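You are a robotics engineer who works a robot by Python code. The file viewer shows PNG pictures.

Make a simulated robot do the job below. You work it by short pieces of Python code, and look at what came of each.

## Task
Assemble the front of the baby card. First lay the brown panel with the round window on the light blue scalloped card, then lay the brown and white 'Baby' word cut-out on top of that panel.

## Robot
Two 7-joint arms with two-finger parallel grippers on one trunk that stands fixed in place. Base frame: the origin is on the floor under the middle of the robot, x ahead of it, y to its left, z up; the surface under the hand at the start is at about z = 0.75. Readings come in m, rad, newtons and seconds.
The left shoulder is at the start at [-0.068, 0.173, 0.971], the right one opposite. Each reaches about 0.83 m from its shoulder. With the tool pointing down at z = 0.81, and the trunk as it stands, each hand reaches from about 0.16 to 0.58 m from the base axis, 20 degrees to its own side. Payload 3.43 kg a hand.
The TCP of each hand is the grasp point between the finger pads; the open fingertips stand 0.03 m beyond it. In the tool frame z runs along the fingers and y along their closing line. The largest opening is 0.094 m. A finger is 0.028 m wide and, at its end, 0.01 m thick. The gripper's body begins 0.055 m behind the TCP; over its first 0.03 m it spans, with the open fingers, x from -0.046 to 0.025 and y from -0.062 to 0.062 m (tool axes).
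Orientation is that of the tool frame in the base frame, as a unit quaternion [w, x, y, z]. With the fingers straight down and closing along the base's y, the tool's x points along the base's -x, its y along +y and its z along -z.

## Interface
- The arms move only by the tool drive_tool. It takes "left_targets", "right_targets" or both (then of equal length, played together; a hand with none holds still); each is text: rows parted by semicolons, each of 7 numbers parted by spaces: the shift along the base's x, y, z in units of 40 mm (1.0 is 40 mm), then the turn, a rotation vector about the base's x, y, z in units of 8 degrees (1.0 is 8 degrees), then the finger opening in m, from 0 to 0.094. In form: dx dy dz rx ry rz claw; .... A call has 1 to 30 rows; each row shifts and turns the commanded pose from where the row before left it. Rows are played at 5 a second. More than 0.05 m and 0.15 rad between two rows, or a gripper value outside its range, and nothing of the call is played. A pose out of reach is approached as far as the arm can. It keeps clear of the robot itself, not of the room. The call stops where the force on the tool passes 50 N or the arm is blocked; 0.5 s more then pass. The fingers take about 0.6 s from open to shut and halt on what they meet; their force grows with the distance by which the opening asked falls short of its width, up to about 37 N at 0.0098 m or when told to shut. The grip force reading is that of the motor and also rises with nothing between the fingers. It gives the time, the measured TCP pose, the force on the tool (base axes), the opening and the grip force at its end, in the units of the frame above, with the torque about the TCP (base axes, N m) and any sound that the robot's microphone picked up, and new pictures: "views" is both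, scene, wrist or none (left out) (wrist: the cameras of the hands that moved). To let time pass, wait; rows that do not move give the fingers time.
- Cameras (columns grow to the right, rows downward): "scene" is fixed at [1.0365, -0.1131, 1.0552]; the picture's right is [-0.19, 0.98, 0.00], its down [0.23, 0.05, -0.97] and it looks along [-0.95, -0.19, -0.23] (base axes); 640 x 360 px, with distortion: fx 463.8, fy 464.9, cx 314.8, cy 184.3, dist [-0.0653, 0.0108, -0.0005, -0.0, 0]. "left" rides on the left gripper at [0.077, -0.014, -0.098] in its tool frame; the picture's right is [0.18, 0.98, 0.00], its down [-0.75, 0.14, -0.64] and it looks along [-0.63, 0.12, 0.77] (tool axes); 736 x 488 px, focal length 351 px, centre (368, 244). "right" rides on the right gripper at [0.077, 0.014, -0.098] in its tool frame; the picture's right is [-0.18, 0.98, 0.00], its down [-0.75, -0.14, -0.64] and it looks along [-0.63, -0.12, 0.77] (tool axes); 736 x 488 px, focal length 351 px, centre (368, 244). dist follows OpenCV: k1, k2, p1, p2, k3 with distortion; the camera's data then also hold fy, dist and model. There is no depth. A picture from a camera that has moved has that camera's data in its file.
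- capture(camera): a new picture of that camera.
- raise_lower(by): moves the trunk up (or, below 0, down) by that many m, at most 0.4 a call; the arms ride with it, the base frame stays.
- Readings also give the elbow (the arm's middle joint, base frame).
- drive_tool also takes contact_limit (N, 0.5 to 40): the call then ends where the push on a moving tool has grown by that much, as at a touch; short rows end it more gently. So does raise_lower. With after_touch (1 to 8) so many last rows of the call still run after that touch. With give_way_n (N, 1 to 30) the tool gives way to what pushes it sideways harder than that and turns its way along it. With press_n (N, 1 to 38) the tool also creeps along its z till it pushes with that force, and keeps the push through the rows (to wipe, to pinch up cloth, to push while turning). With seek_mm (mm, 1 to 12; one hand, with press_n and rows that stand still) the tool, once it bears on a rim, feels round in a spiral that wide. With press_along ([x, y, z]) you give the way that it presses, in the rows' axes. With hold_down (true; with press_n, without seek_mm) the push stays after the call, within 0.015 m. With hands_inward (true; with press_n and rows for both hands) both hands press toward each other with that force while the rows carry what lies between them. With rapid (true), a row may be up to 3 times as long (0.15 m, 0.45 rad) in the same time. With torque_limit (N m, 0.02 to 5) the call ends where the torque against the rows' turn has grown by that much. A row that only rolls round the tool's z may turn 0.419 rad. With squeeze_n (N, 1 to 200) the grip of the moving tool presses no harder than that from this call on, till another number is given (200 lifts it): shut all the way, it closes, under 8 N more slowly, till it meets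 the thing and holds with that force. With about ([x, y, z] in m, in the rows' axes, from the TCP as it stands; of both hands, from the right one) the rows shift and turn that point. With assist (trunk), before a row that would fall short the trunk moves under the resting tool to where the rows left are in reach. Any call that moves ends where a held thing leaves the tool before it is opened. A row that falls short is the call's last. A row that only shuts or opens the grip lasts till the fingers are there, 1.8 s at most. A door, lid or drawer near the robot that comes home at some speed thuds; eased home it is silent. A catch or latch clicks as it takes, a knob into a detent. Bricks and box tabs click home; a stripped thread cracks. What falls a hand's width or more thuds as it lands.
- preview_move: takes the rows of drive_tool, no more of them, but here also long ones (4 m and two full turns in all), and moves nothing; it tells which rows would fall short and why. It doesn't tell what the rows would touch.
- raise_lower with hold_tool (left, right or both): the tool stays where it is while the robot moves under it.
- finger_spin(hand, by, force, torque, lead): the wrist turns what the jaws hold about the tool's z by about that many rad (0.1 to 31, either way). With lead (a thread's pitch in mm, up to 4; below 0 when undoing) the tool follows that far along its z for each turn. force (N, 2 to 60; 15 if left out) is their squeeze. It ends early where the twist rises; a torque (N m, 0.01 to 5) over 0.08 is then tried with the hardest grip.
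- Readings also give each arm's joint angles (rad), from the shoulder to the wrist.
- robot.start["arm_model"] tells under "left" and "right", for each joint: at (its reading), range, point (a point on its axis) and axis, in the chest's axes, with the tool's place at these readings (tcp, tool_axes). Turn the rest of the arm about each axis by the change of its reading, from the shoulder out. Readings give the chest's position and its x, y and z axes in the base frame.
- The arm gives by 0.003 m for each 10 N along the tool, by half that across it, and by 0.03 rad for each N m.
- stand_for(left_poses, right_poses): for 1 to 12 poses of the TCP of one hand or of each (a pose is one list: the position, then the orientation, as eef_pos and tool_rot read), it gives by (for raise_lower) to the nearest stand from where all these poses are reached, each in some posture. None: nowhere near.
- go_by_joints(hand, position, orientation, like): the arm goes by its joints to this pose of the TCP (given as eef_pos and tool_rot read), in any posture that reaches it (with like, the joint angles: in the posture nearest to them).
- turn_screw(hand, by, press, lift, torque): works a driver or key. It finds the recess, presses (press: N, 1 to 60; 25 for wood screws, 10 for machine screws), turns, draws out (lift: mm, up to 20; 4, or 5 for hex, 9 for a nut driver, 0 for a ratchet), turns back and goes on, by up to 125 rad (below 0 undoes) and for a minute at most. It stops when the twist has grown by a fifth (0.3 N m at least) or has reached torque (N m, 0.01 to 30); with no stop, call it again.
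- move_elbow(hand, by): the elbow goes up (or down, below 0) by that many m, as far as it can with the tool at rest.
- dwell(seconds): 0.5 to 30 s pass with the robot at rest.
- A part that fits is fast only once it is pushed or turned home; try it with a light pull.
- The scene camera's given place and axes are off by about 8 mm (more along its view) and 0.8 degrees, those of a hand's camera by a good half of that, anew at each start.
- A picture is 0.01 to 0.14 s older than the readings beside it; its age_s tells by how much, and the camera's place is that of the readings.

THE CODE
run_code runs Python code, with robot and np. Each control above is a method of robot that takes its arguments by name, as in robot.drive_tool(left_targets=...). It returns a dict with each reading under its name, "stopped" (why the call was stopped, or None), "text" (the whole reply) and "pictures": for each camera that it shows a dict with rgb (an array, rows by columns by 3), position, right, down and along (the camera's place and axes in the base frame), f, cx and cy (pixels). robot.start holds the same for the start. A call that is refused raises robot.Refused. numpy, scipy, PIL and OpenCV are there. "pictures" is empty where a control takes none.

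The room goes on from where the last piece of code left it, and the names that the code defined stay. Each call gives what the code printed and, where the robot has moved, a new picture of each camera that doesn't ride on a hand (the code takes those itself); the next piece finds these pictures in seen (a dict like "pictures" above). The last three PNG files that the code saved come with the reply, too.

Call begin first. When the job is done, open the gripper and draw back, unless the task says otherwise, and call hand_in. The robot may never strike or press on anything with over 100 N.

Request:
begin()

```text
The code runs in /workdir/runs/start0.
time_s: 0.0
left_eef_pos: [0.3638, -0.0017, 0.9771]
left_tool_rot: [0.0, -0.001, 1.0, 0.0]
left_contact_force: [0.3, -1.6, -0.3]
left_torque: [0.03, 0.03, -0.01]
left_gripper_width: 0.0942
left_grasp_force: 0.0
left_joint angles: [-0.6, 0.473, -0.017, 1.45, -0.389, 1.293, 0.677]
left_elbow: [0.1266, 0.1723, 1.2328]
right_eef_pos: [0.3614, -0.4456, 0.955]
right_tool_rot: [0.0, 0.0, 1.0, 0.001]
right_contact_force: [0.4, 0.6, 0.0]
right_torque: [-0.03, -0.01, 0.0]
right_gripper_width: 0.0936
right_grasp_force: 0.1
right_joint angles: [0.401, 0.297, 0.0, 1.272, -0.26, 1.285, -0.394]
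right_elbow: [0.0923, -0.318, 1.2108]
trunk travel left (down, up): [-0.25, 0.085]
chest position: [-0.0959, 0.0004, 0.9754]
chest axes: [[0.9866, 0.0, -0.1633], [0.0, 1.0, 0.0], [0.1633, 0.0, 0.9866]]
at 0 s; pictures: scene
```

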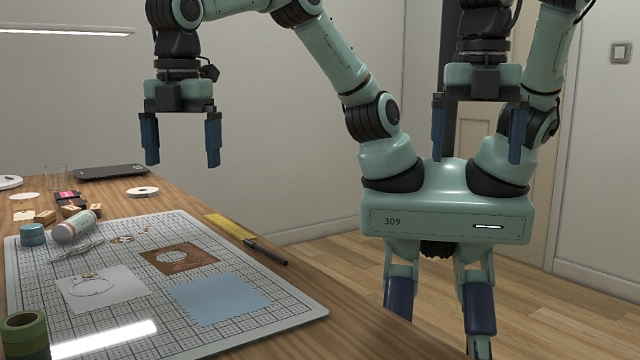

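```python
from PIL import Image
import cv2
print(robot.start.keys())
def save(pic,name,scale=1):
    im=Image.fromarray(pic['rgb'] if isinstance(pic,dict) else pic)
    if scale!=1: im=im.resize((int(im.width*scale),int(im.height*scale)),Image.LANCZOS)
    im.save(name)
P={}
for c in ['scene','left','right']:
    r=robot.capture(camera=c)
    P[c]=r['pictures'][c]
    print({k:v for k,v in P[c].items() if k!='rgb'})
save(P['scene'],'scene.png',2.5);save(P['left'],'left.png',1.5);save(P['right'],'right.png',1.5)
print(r['text'])
print(robot.start['arm_model'])
```

```text
dict_keys(['stopped', 'text', 'time_s', 'left_eef_pos', 'left_tool_rot', 'left_contact_force', 'left_torque', 'left_gripper_width', 'left_grasp_force', 'left_joint angles', 'left_elbow', 'right_eef_pos', 'right_tool_rot', 'right_contact_force', 'right_torque', 'right_gripper_width', 'right_grasp_force', 'right_joint angles', 'right_elbow', 'trunk travel left (down, up)', 'chest position', 'chest axes', 'pictures', 'arm_model'])
{'position': array([ 1.0365, -0.1131,  1.0552]), 'right': array([-0.1946,  0.9809,  0.    ]), 'down': array([ 0.2292,  0.0455, -0.9723]), 'along': array([-0.9537, -0.1892, -0.2337]), 'f': 463.8, 'cx': 314.8, 'cy': 184.3, 'fy': 464.9, 'dist': array([-0.0653,  0.0108, -0.0005, -0.    ,  0.    ]), 'model': 'radial', 'age_s': 0.083}
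{'position': array([ 0.2867, -0.018 ,  1.075 ]), 'right': array([-1.830e-01,  9.831e-01, -9.000e-04]), 'down': array([0.7541, 0.1411, 0.6413]), 'along': array([ 0.6307,  0.1166, -0.7673]), 'f': 351.2, 'cx': 368.0, 'cy': 244.0, 'age_s': 0.098}
{'position': array([ 0.2843, -0.4309,  1.0531]), 'right': array([ 1.840e-01,  9.829e-01, -7.000e-04]), 'down': array([ 0.7538, -0.1407,  0.6418]), 'along': array([ 0.6307, -0.1187, -0.7669]), 'f': 351.2, 'cx': 368.0, 'cy': 244.0, 'age_s': 0.089}
taken
{'left': {'at': [-0.60022, 0.47351, -0.01728, 1.45072, -0.38921, 1.29294, 0.67806], 'range': [[-2.25147, 2.25147], [-1.46608, 2.05949], [-2.56563, 2.56563], [0.03491, 2.56563], [-2.86234, 2.86234], [-2.00713, 2.00713], [-3.00197, 3.00197]], 'point': [[0.03, 0.1192, -0.1485], [0.03, 0.1734, 0.0], [0.0664, 0.1796, 0.0894], [0.1777, 0.172, 0.2888], [0.2625, 0.1194, 0.3083], [0.4211, -0.0027, 0.2783], [0.4325, -0.0027, 0.2092]], 'axis': [[0.0, 0.3429, 0.9394], [0.5649, 0.7752, -0.283], [-0.3763, -0.0632, -0.9243], [0.5521, 0.7859, -0.2785], [-0.7837, 0.6032, 0.1483], [0.6188, 0.7789, 0.1024], [-0.1634, 0.0001, 0.9866]], 'slides': [False, False, False, False, False, False, False], 'tcp': [0.4546, -0.0027, 0.0761], 'tool_axes': [[-0.9866, 0.0, -0.1634], [0.0, 1.0, -0.0001], [0.1634, -0.0001, -0.9866]]}, 'right': {'at': [0.40143, 0.29723, -0.00087, 1.27287, -0.26058, 1.28456, -0.39357], 'range': [[-2.25147, 2.25147], [-1.46608, 2.05949], [-2.56563, 2.56563], [0.03491, 2.56563], [-2.86234, 2.86234], [-2.00713, 2.00713], [-3.00197, 3.00197]], 'point': [[0.03, -0.1192, -0.1485], [0.03, -0.1734, 0.0], [0.0561, -0.2156, 0.0831], [0.1482, -0.3227, 0.2626], [0.2358, -0.3699, 0.2832], [0.422, -0.4444, 0.2562], [0.4334, -0.4444, 0.1871]], 'axis': [[0.0, 0.3429, -0.9394], [0.3908, 0.8647, 0.3156], [0.2696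, -0.4354, 0.8589], [0.3915, 0.8645, 0.3153], [0.9202, -0.3679, -0.1337], [0.3784, 0.9235, 0.0626], [0.1634, 0.0, -0.9866]], 'slides': [False, False, False, False, False, False, False], 'tcp': [0.4555, -0.4444, 0.0539], 'tool_axes': [[-0.9866, -0.0001, -0.1634], [0.0, 1.0, 0.0], [0.1634, 0.0, -0.9866]]}}
at 0 s; pictures: scene.png, left.png, right.png
```

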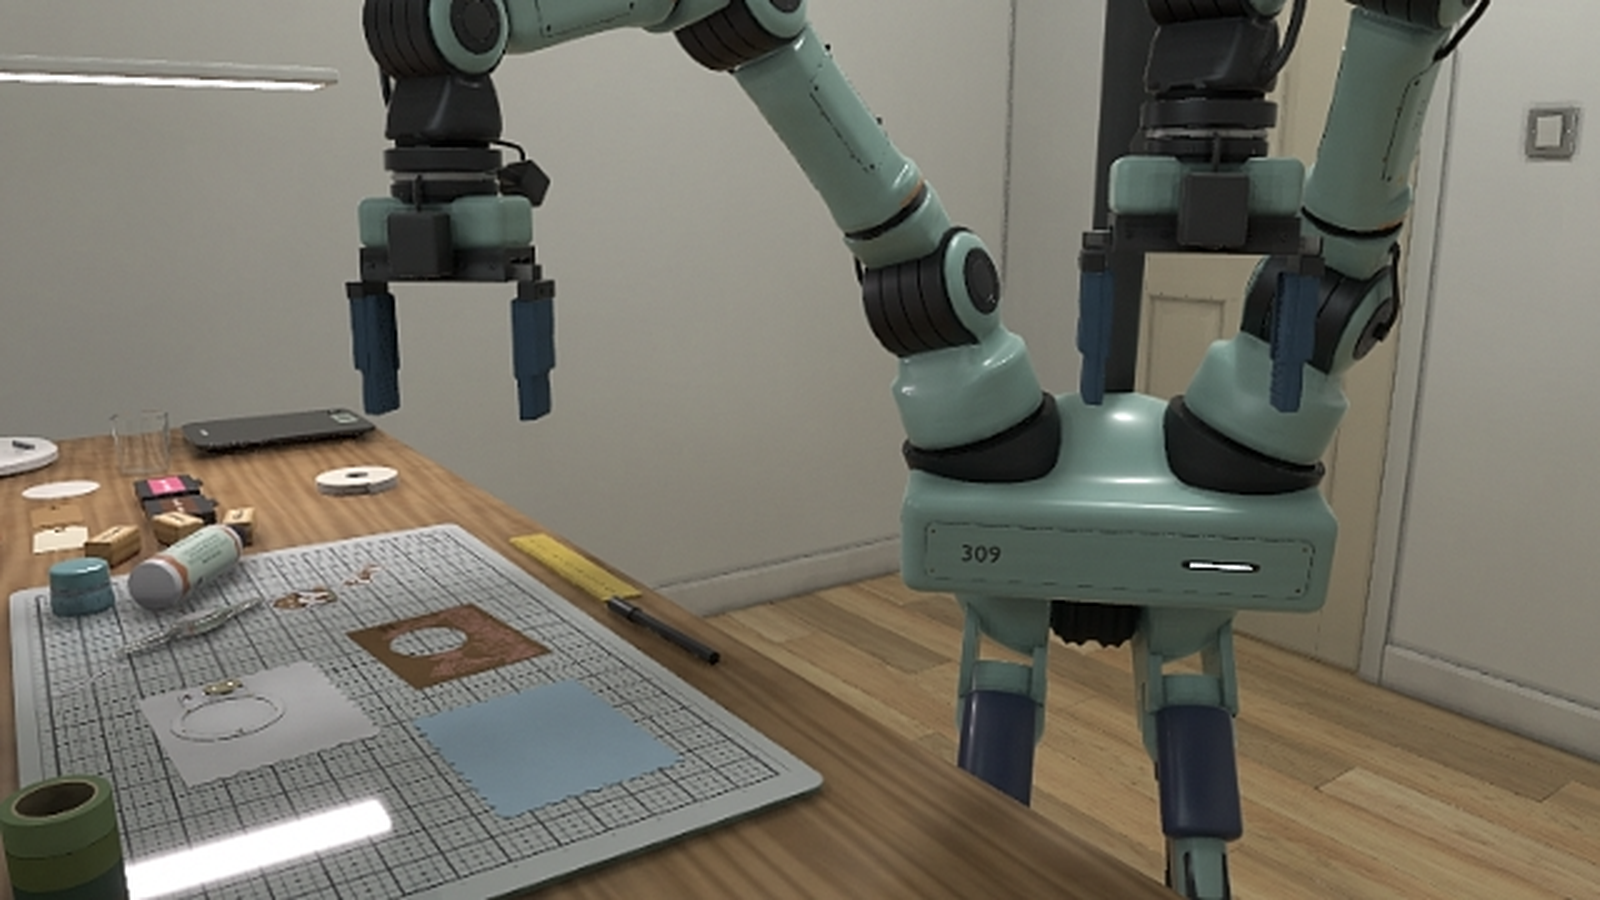

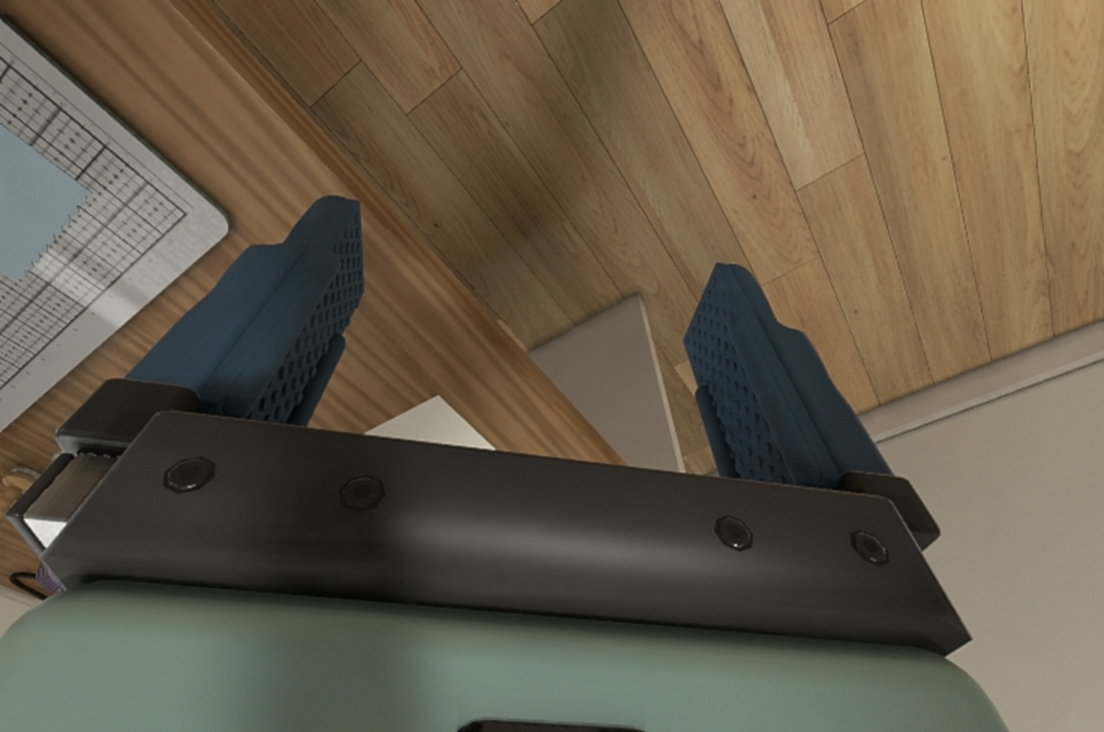

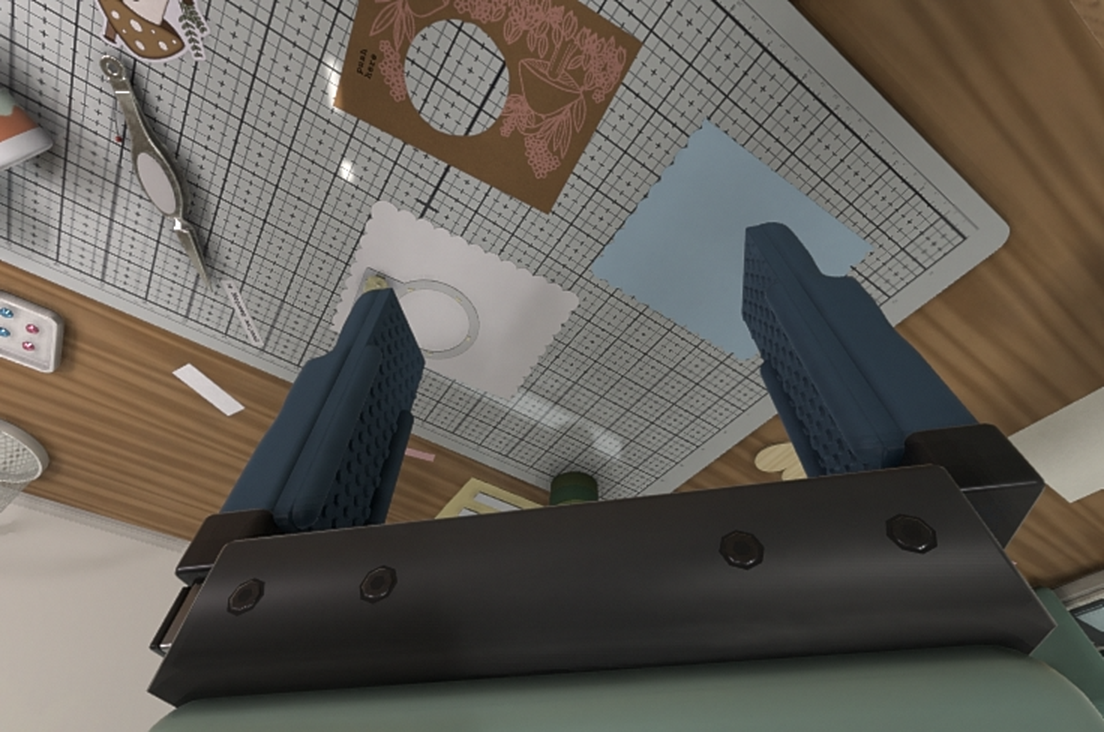

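```python
from scipy.spatial.transform import Rotation as R
def proj(p,X):
    X=np.asarray(X,float)
    d=X-p['position']
    x=d@p['right'];y=d@p['down'];z=d@p['along']
    z=np.where(z<1e-4,1e-4,z)
    x=x/z;y=y/z
    if 'dist' in p:
        k1,k2,p1,p2,k3=p['dist'];r2=x*x+y*y
        s=1+k1*r2+k2*r2*r2+k3*r2**3
        x,y=x*s+2*p1*x*y+p2*(r2+2*x*x),y*s+p1*(r2+2*y*y)+2*p2*x*y
    return np.stack([p['cx']+p['f']*x,p['cy']+p.get('fy',p['f'])*y],-1)
def ray(p,u,v):
    x=(u-p['cx'])/p['f'];y=(v-p['cy'])/p.get('fy',p['f'])
    if 'dist' in p:
        K=np.array([[p['f'],0,p['cx']],[0,p['fy'],p['cy']],[0,0,1]])
        x,y=cv2.undistortPoints(np.array([[[u,v]]],float),K,np.array(p['dist'],float))[0,0]
    d=p['along']+x*p['right']+y*p['down']
    return d/np.linalg.norm(d)
def hit(p,u,v,z=0.75):
    d=ray(p,u,v);return p['position']+d*(z-p['position'][2])/d[2]
def ortho(p,x0,x1,y0,y1,z=0.75,res=0.0005,grid=0.05):
    # up = +x, left = +y
    xs=np.arange(x1,x0,-res);ys=np.arange(y1,y0,-res)
    X,Y=np.meshgrid(xs,ys,indexing='ij')
    uv=proj(p,np.stack([X,Y,np.full_like(X,z)],-1)).astype(np.float32)
    im=cv2.remap(p['rgb'],uv[...,0],uv[...,1],cv2.INTER_CUBIC)
    im=np.ascontiguousarray(im)
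    if grid:
        for x in np.arange(np.ceil(x0/grid)*grid,x1,grid):
            r=int(round((x1-x)/res));cv2.line(im,(0,r),(12,r),(255,0,0),1);cv2.putText(im,'%.2f'%x,(14,r+4),0,0.45,(255,0,0),1)
            for y in np.arange(np.ceil(y0/grid)*grid,y1,grid):
                c=int(round((y1-y)/res));cv2.drawMarker(im,(c,r),(255,0,0),cv2.MARKER_CROSS,7,1)
        for y in np.arange(np.ceil(y0/grid)*grid,y1,grid):
            c=int(round((y1-y)/res));cv2.putText(im,'%.2f'%y,(c-20,14),0,0.45,(255,0,0),1)
    return im
save(ortho(P['scene'],0.1,0.75,-0.8,-0.05,res=0.0007),'o1.png')
save(ortho(P['right'],0.1,0.75,-0.8,-0.05,res=0.0007),'o2.png')
```

```text
at 0 s; pictures: o1.png, o2.png
```

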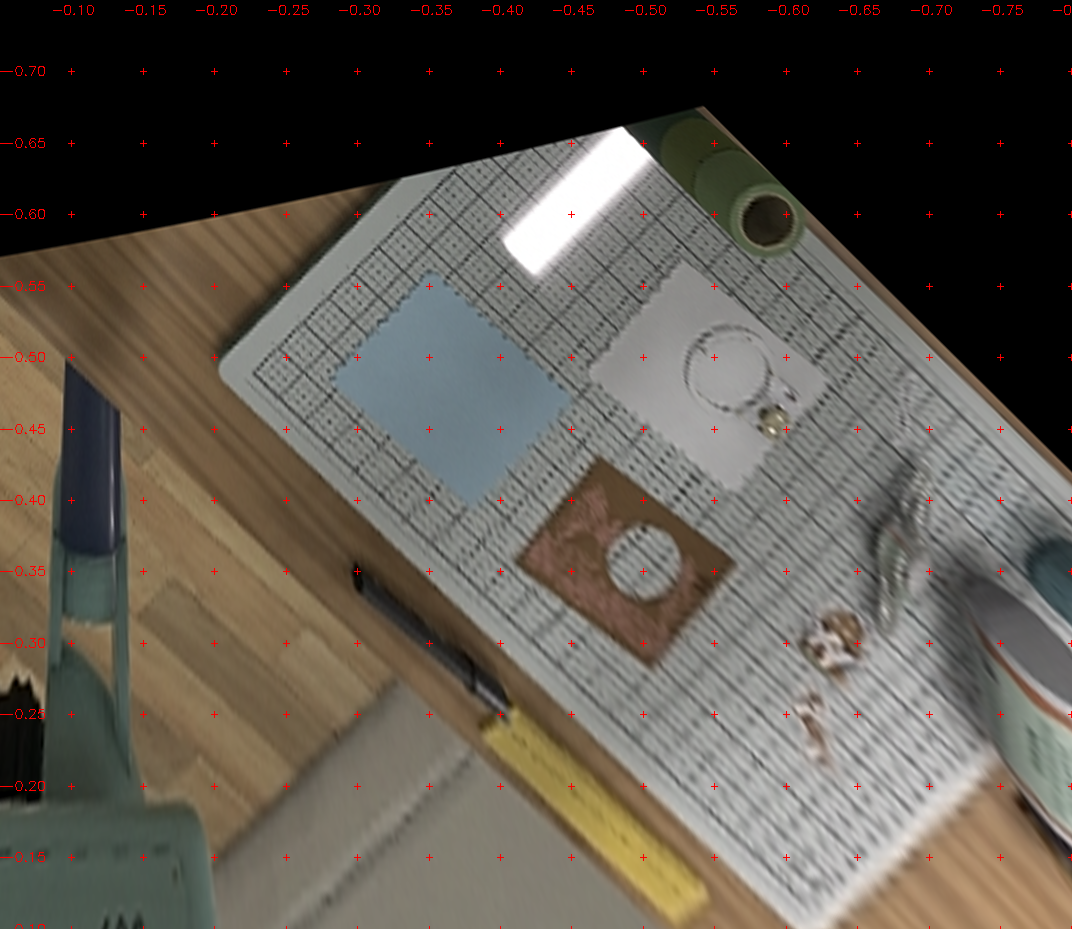

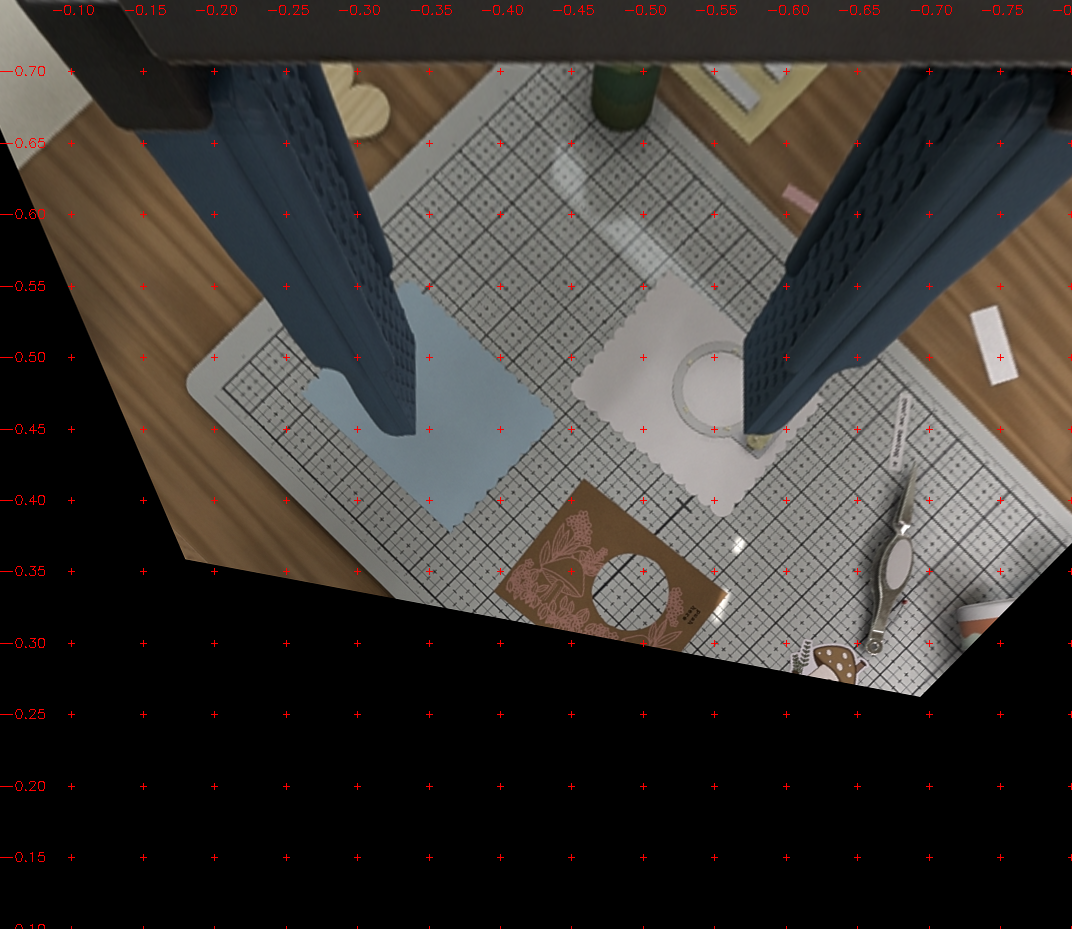

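```python
S={'r':robot.start}
def q2R(q): return R.from_quat([q[1],q[2],q[3],q[0]])
def R2q(r):
    q=r.as_quat();return [q[3],q[0],q[1],q[2]]
def pose(h):
    r=S['r'];return np.array(r[h+'_eef_pos'],float),q2R(r[h+'_tool_rot'])
OPEN={'left':0.094,'right':0.094}
def rep(r,hs=('right',)):
    for h in hs:
        print(h,'t',r['time_s'],'pos',np.round(r[h+'_eef_pos'],4),'q',np.round(r[h+'_tool_rot'],3),'F',r[h+'_contact_force'],'T',r[h+'_torque'],'w',r[h+'_gripper_width'],'g',r[h+'_grasp_force'],'stop',r['stopped'])
def rows(dp,rv,op,n,op0=None):
    out=[]
    for i in range(n):
        o=op if op0 is None else op0+(op-op0)*(i+1)/n
        out.append(' '.join('%.5f'%v for v in list(np.array(dp)/n/0.04)+list(np.array(rv)/n/np.radians(8))+[o]))
    return out
def drive(h,rw,quiet=False,**kw):
    r=robot.drive_tool(**{h+'_targets':';'.join(rw)},**kw)
    S['r']=r
    if not quiet: rep(r,(h,))
    return r
def goto(h,pos=None,rot=None,op=None,step=0.025,astep=0.1,hold=0,quiet=False,**kw):
    p,Rr=pose(h)
    dp=np.zeros(3) if pos is None else np.array(pos)-p
    rv=np.zeros(3) if rot is None else (rot*Rr.inv()).as_rotvec()
    if op is not None: OPEN[h]=op
    n=int(max(1,np.ceil(np.linalg.norm(dp)/step),np.ceil(np.linalg.norm(rv)/astep)))
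    rw=rows(dp,rv,OPEN[h],n)+rows([0,0,0],[0,0,0],OPEN[h],hold)
    r=None
    while rw:
        r=drive(h,rw[:30],quiet=quiet,**kw);rw=rw[30:]
        if r['stopped']: break
    return r
DOWN=q2R([0,0,1,0])
def ori(yaw=0,pitch=0,roll=0):
    # yaw about base z (deg); pitch about the tool y ; roll about tool x
    return R.from_euler('z',yaw,degrees=True)*DOWN*R.from_euler('y',pitch,degrees=True)*R.from_euler('x',roll,degrees=True)
def cap(c):
    r=robot.capture(camera=c);return r['pictures'][c]
def prev(h,pos,rot):
    p,Rr=pose(h)
    print(robot.preview_move(**{h+'_targets':';'.join(rows(np.array(pos)-p,(rot*Rr.inv()).as_rotvec(),0.094,1))})['text'])
prev('right',[0.24,-0.52,0.92],ori(-45))
r=goto('right',[0.24,-0.52,0.92],ori(-45))
print(r['text'])
A=cap('right');save(A,'a.png',1.5)
save(ortho(A,0.1,0.6,-0.8,-0.25,res=0.0005),'o2.png')
```

```text
every row is in reach
right t 2.1 pos [ 0.238  -0.5187  0.9178] q [-0.002  0.383  0.924 -0.002] F [-0.6, 0.5, 0.2] T [0.04, 0.0, 0.0] w 0.0936 g 0.1 stop None
time_s: 2.1
left_eef_pos: [0.3637, -0.0018, 0.9772]
left_tool_rot: [0.0, -0.001, 1.0, 0.0]
left_contact_force: [-0.6, 0.0, -0.6]
left_torque: [0.0, 0.0, -0.01]
left_gripper_width: 0.0942
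left_grasp_force: 0.0
left_joint angles: [-0.6, 0.473, -0.017, 1.45, -0.389, 1.293, 0.677]
left_elbow: [0.1266, 0.1723, 1.2328]
right_eef_pos: [0.238, -0.5187, 0.9178]
right_tool_rot: [-0.002, 0.383, 0.924, -0.002]
right_contact_force: [-0.6, 0.5, 0.2]
right_torque: [0.04, 0.0, 0.0]
right_gripper_width: 0.0936
right_grasp_force: 0.1
right_joint angles: [0.572, 0.134, -0.194, 1.587, -0.127, 1.068, 0.04]
right_elbow: [0.0392, -0.3279, 1.2362]
right joints allow a turn about the tool's z of: [2.967, -2.967]
trunk travel left (down, up): [-0.25, 0.085]
chest position: [-0.096, 0.0004, 0.9754]
chest axes: [[0.9866, 0.0, -0.1632], [0.0, 1.0, 0.0], [0.1632, 0.0, 0.9866]]
at 2 s; pictures: scene, a.png, o2.png
```

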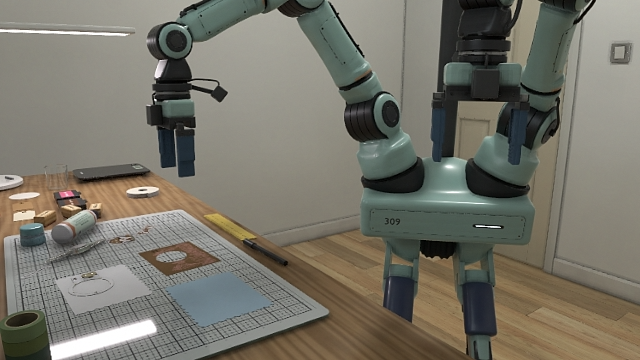

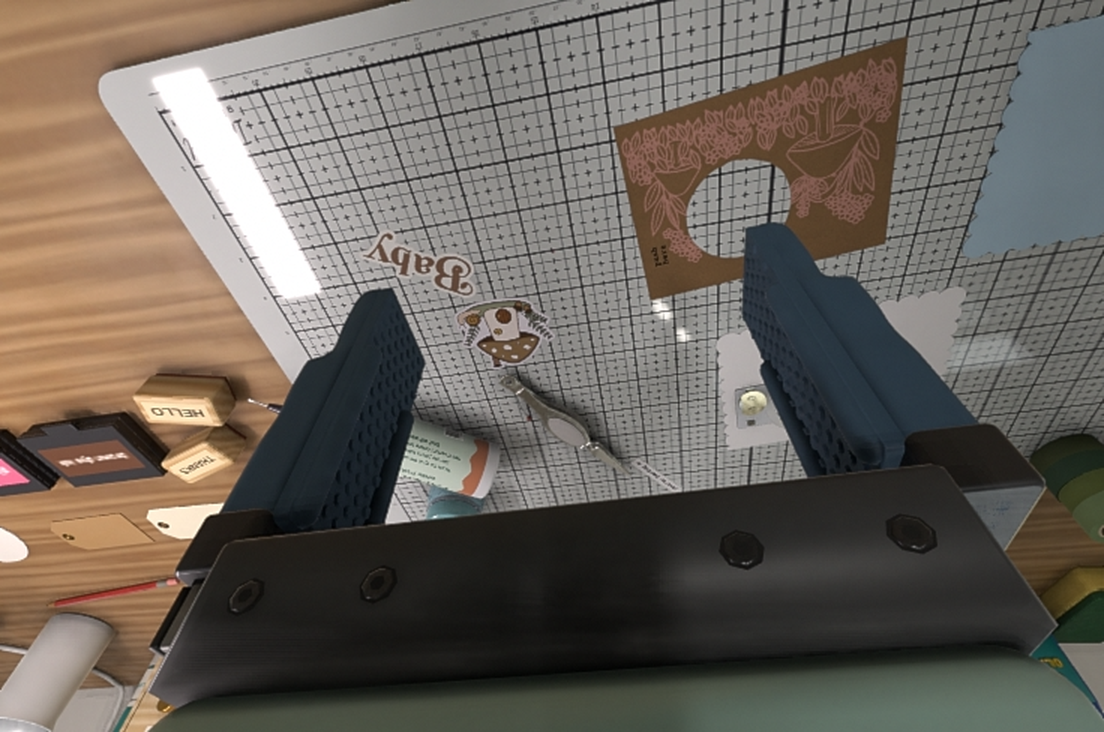

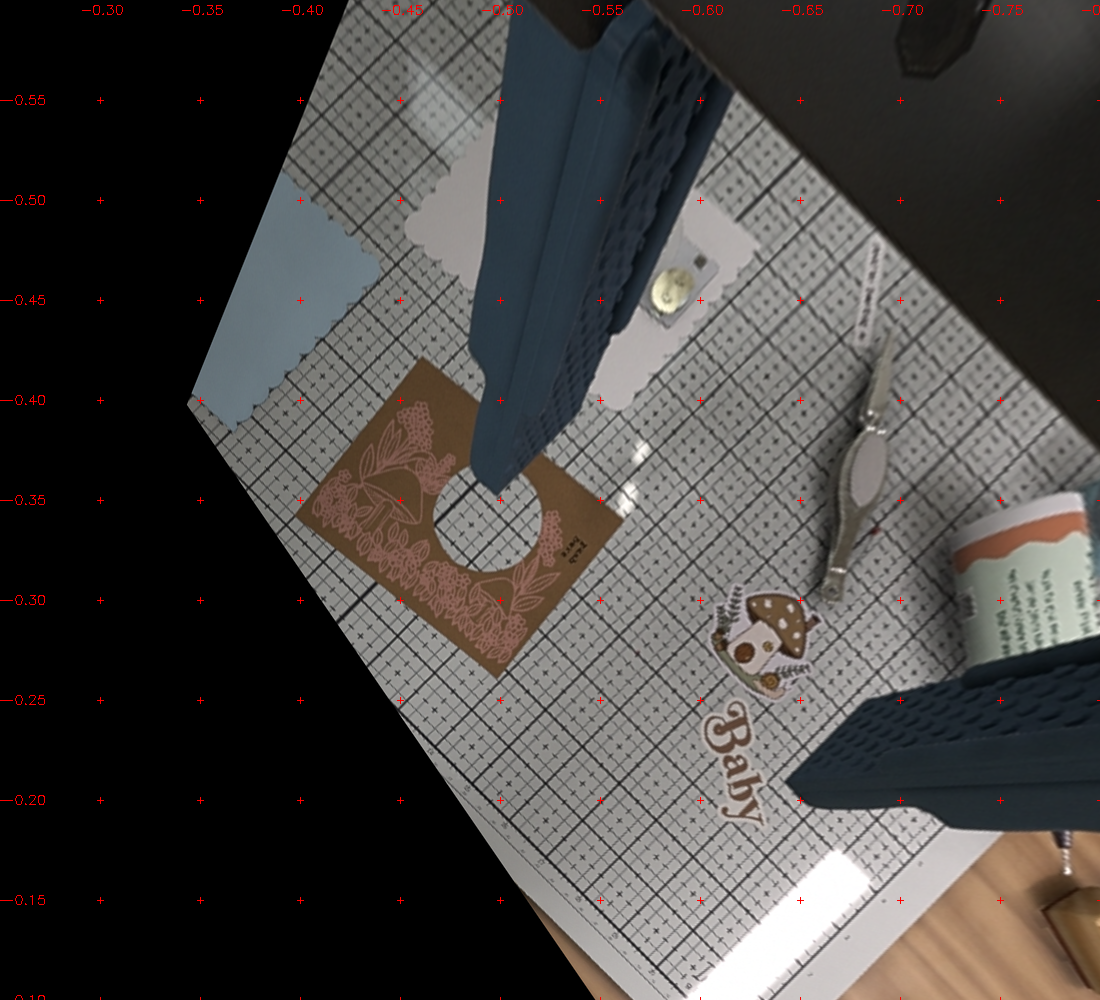

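```python
V=[P['right'],A]
r=goto('right',[0.31,-0.46,0.83],ori(-40))
B=cap('right');V.append(B);save(B,'a.png',2)
r=goto('right',[0.22,-0.60,0.82],ori(-70))
C=cap('right');V.append(C);save(C,'b.png',2)
```

```text
right t 3.9 pos [ 0.3104 -0.46    0.8333] q [0.002 0.343 0.939 0.002] F [-0.8, -0.4, -0.5] T [0.0, -0.01, 0.02] w 0.0936 g 0.0 stop None
right t 5.8 pos [ 0.2208 -0.5992  0.821 ] q [ 0.001  0.573  0.82  -0.001] F [0.5, 0.4, -0.4] T [0.03, 0.01, -0.04] w 0.0936 g 0.0 stop None
at 6 s; pictures: scene, a.png, b.png
```

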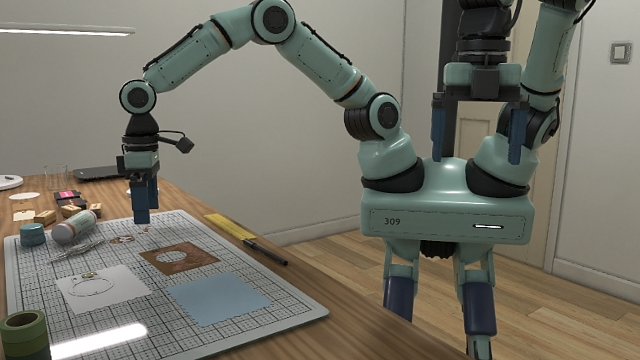

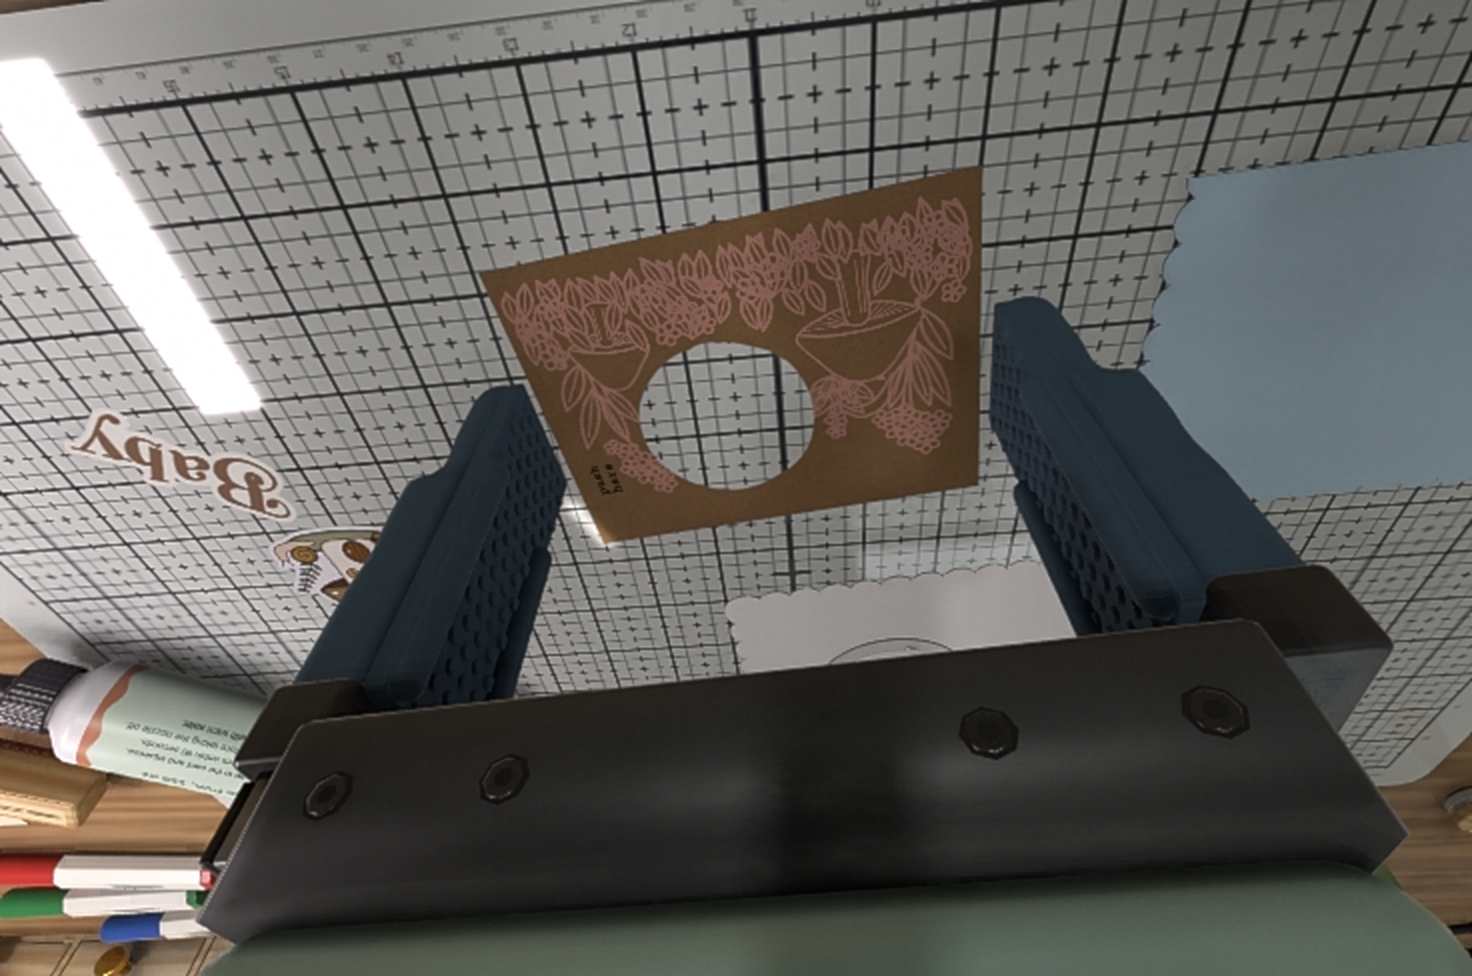

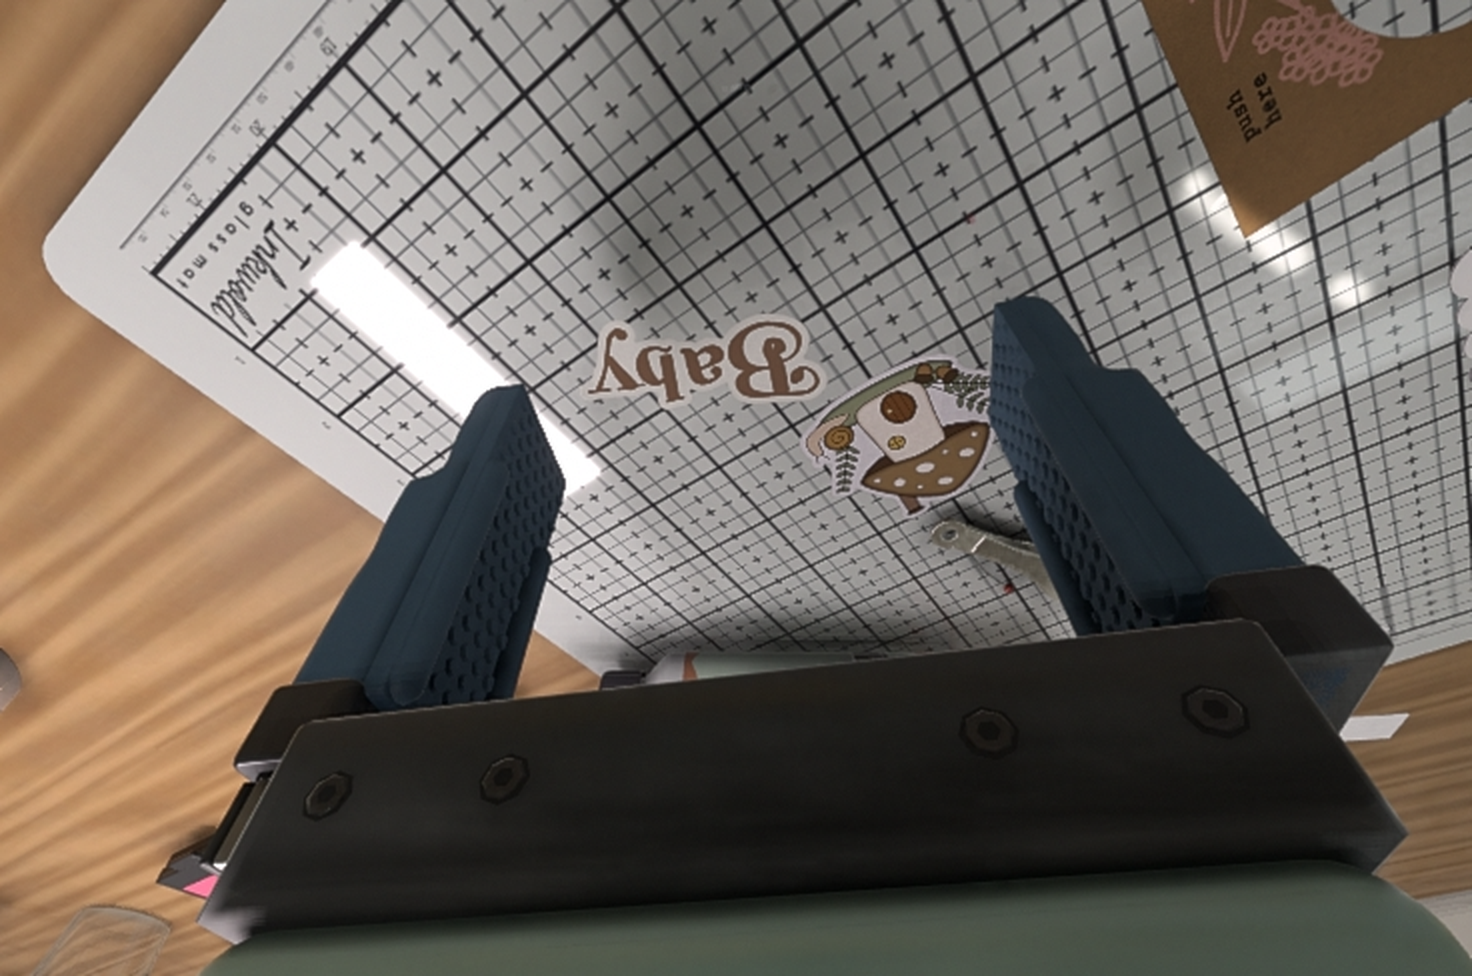

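```python
r=goto('right',[0.235,-0.55,0.80],ori(-45),op=0.02,hold=2)
r=goto('right',[0.235,-0.55,0.77],ori(-45),step=0.002,contact_limit=3)
print(r['text'])
r=robot.dwell(seconds=1);S['r']=r;rep(r)
D=cap('right');save(D,'a.png',2)
```

```text
right t 7.5 pos [ 0.2353 -0.5518  0.7981] q [ 0.001  0.383  0.924 -0.001] F [-0.1, 0.3, 0.0] T [0.03, -0.01, 0.03] w 0.0198 g 0.1 stop None
right t 9.9 pos [ 0.2329 -0.5507  0.7865] q [ 0.     0.384  0.923 -0.001] F [0.4, -0.3, 0.3] T [-0.02, 0.01, 0.0] w 0.0198 g 0.1 stop stopped in row 9 (right hand): the force on the tool changed by as much as was asked; the commanded pose now lies on the row's line, as far along as the tool got
time_s: 9.9
left_eef_pos: [0.3637, -0.0016, 0.9771]
left_tool_rot: [0.0, -0.001, 1.0, 0.0]
left_contact_force: [-0.1, 0.2, 0.3]
left_torque: [-0.01, 0.0, -0.01]
left_gripper_width: 0.0942
left_grasp_force: 0.0
left_joint angles: [-0.6, 0.473, -0.017, 1.45, -0.389, 1.293, 0.677]
left_elbow: [0.1266, 0.1723, 1.2328]
right_eef_pos: [0.2329, -0.5507, 0.7865]
right_tool_rot: [0.0, 0.384, 0.923, -0.001]
right_contact_force: [0.4, -0.3, 0.3]
right_torque: [-0.02, 0.01, 0.0]
right_gripper_width: 0.0198
right_grasp_force: 0.1
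right_joint angles: [0.709, 0.403, -0.18, 1.595, -0.042, 0.777, -0.079]
right_elbow: [0.0838, -0.3725, 1.1799]
right joints allow a turn about the tool's z of: [3.84, -3.491]
trunk travel left (down, up): [-0.25, 0.085]
chest position: [-0.096, 0.0005, 0.9754]
chest axes: [[0.9866, 0.0, -0.1632], [0.0, 1.0, -0.0001], [0.1632, 0.0001, 0.9866]]
stopped in row 9 (right hand): the force on the tool changed by as much as was asked; the commanded pose now lies on the row's line, as far along as the tool got
right t 10.9 pos [ 0.2345 -0.5514  0.7857] q [ 0.     0.384  0.923 -0.001] F [-0.8, -0.5, -0.4] T [-0.01, -0.01, -0.02] w 0.0198 g 0.0 stop None
at 11 s; pictures: scene, a.png
```

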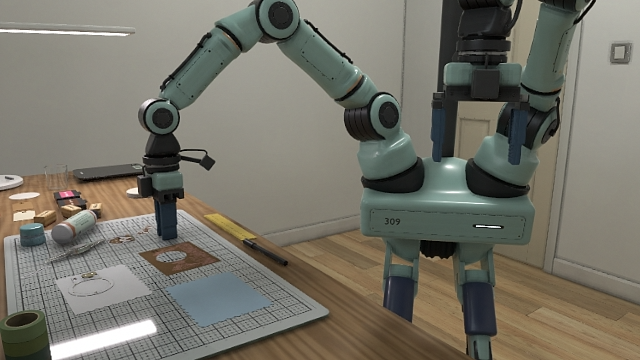

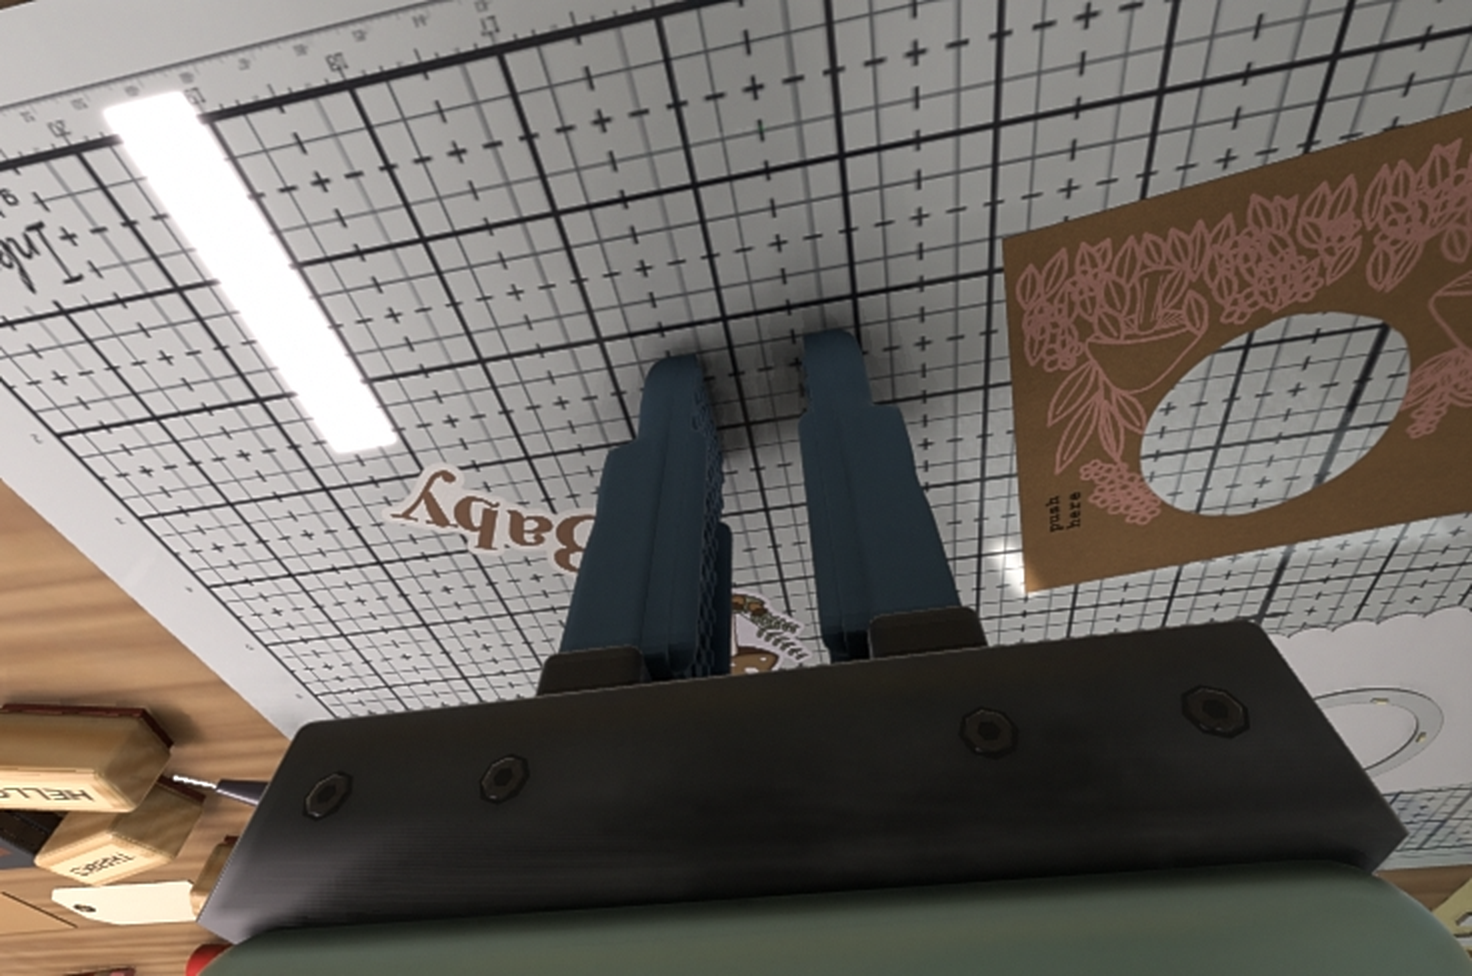

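```python
def stepz(h,dz,hold=4,**kw):
    rw=rows([0,0,dz],[0,0,0],OPEN[h],1)+rows([0,0,0],[0,0,0],OPEN[h],hold)
    return drive(h,rw,**kw)
for i in range(8):
    r=stepz('right',-0.0005)
    if r['right_contact_force'][2]>5: break
```

```text
right t 11.9 pos [ 0.2345 -0.5514  0.7856] q [ 0.     0.384  0.923 -0.001] F [-0.8, -0.6, 2.1] T [-0.02, -0.03, 0.01] w 0.0198 g 0.0 stop None
right t 13.0 pos [ 0.2345 -0.5514  0.7856] q [ 0.     0.384  0.923 -0.001] F [0.2, -0.4, 2.5] T [0.04, -0.04, 0.02] w 0.0198 g 0.0 stop None
right t 14.1 pos [ 0.2345 -0.5514  0.7856] q [ 0.     0.384  0.923 -0.001] F [0.1, 0.0, 2.3] T [0.03, -0.01, 0.0] w 0.0198 g 0.2 stop None
right t 15.2 pos [ 0.2344 -0.5514  0.7856] q [ 0.002  0.383  0.924 -0.001] F [2.0, -0.6, 3.7] T [0.04, -0.03, -0.05] w 0.0198 g 0.1 stop None
right t 16.3 pos [ 0.2345 -0.5513  0.7856] q [ 0.001  0.383  0.924 -0.001] F [0.5, -1.5, 4.6] T [0.0, 0.0, -0.03] w 0.0202 g 0.1 stop None
right t 17.4 pos [ 0.2344 -0.5514  0.7856] q [ 0.002  0.383  0.924 -0.001] F [2.6, -2.5, 6.3] T [0.02, -0.03, -0.01] w 0.0201 g 0.1 stop None
at 17 s; pictures: scene
```

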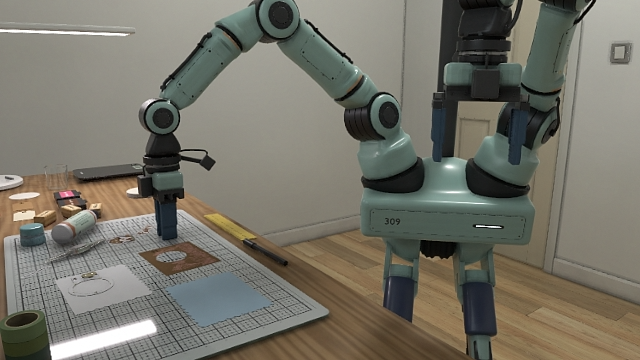

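```python
D=cap('right');D['pose']=pose('right');V.append(D)
r=goto('right',[0.2345,-0.5514,0.81],ori(-45))
r=goto('right',[0.36,-0.447,0.80],ori(-45),op=0.005,hold=2)
r=goto('right',[0.36,-0.447,0.79],ori(-45),step=0.005,hold=2)
E=cap('right');V.append(E);save(E,'a.png',2)
```

```text
right t 18.2 pos [ 0.2348 -0.5505  0.806 ] q [-0.004  0.383  0.924  0.   ] F [-0.5, -0.3, 0.1] T [0.02, 0.02, 0.0] w 0.0201 g 0.1 stop None
right t 20.0 pos [ 0.3594 -0.4468  0.8005] q [-0.002  0.379  0.925  0.002] F [-1.2, 0.1, -0.3] T [0.01, 0.02, 0.0] w 0.0045 g 0.0 stop None
right t 21.1 pos [ 0.36   -0.4461  0.7897] q [ 0.001  0.384  0.923 -0.001] F [-1.3, 0.5, -0.1] T [-0.03, 0.01, -0.02] w 0.0045 g 0.1 stop None
at 21 s; pictures: scene, a.png
```

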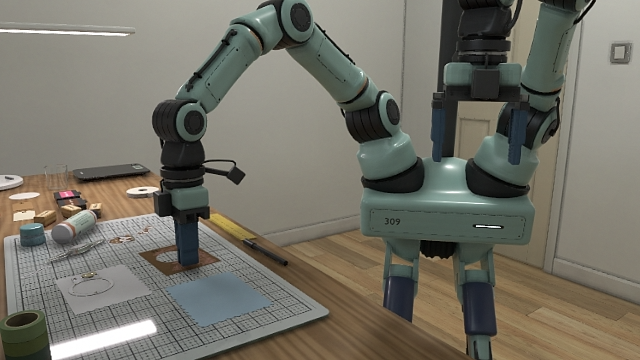

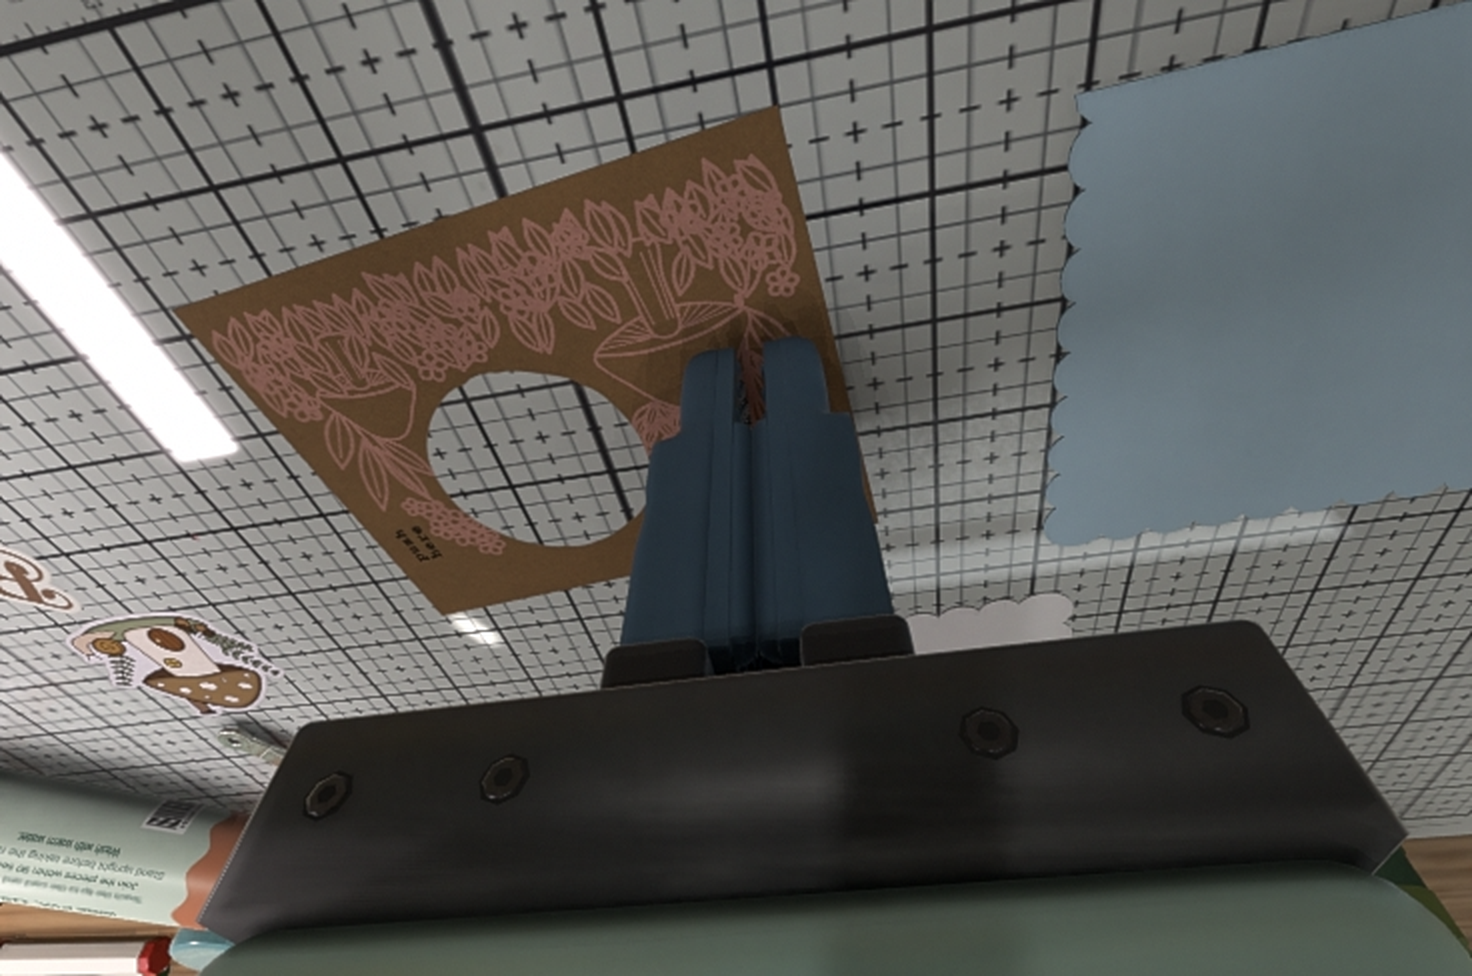

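```python
r=stepz('right',-0.002)
for i in range(10):
    r=stepz('right',-0.0007)
    if r['right_contact_force'][2]>3: break
F_=cap('right');V.append(F_);save(F_,'a.png',2)
```

```text
right t 22.2 pos [ 0.359  -0.4457  0.7889] q [ 0.002  0.384  0.923 -0.001] F [0.3, 0.2, 0.4] T [0.0, 0.0, 0.03] w 0.0045 g 0.0 stop None
right t 23.3 pos [ 0.3597 -0.4469  0.7869] q [ 0.002  0.384  0.923 -0.001] F [-0.2, -0.1, 0.2] T [-0.01, -0.02, -0.03] w 0.0045 g 0.1 stop None
right t 24.4 pos [ 0.3607 -0.4469  0.7863] q [ 0.002  0.384  0.923 -0.001] F [0.0, 0.1, 0.1] T [0.0, 0.0, -0.03] w 0.0045 g 0.1 stop None
right t 25.5 pos [ 0.3609 -0.4461  0.786 ] q [ 0.002  0.384  0.923 -0.001] F [0.0, 0.2, -0.1] T [-0.01, -0.03, 0.0] w 0.0045 g 0.1 stop None
right t 26.6 pos [ 0.3595 -0.4478  0.7864] q [ 0.002  0.384  0.923 -0.001] F [-0.3, 0.7, 1.8] T [0.0, 0.01, -0.01] w 0.0045 g 0.1 stop None
right t 27.7 pos [ 0.36   -0.4477  0.7864] q [ 0.002  0.384  0.923 -0.001] F [-1.0, 0.5, 4.7] T [0.05, 0.04, 0.04] w 0.0045 g 0.1 stop None
at 28 s; pictures: scene, a.png
```

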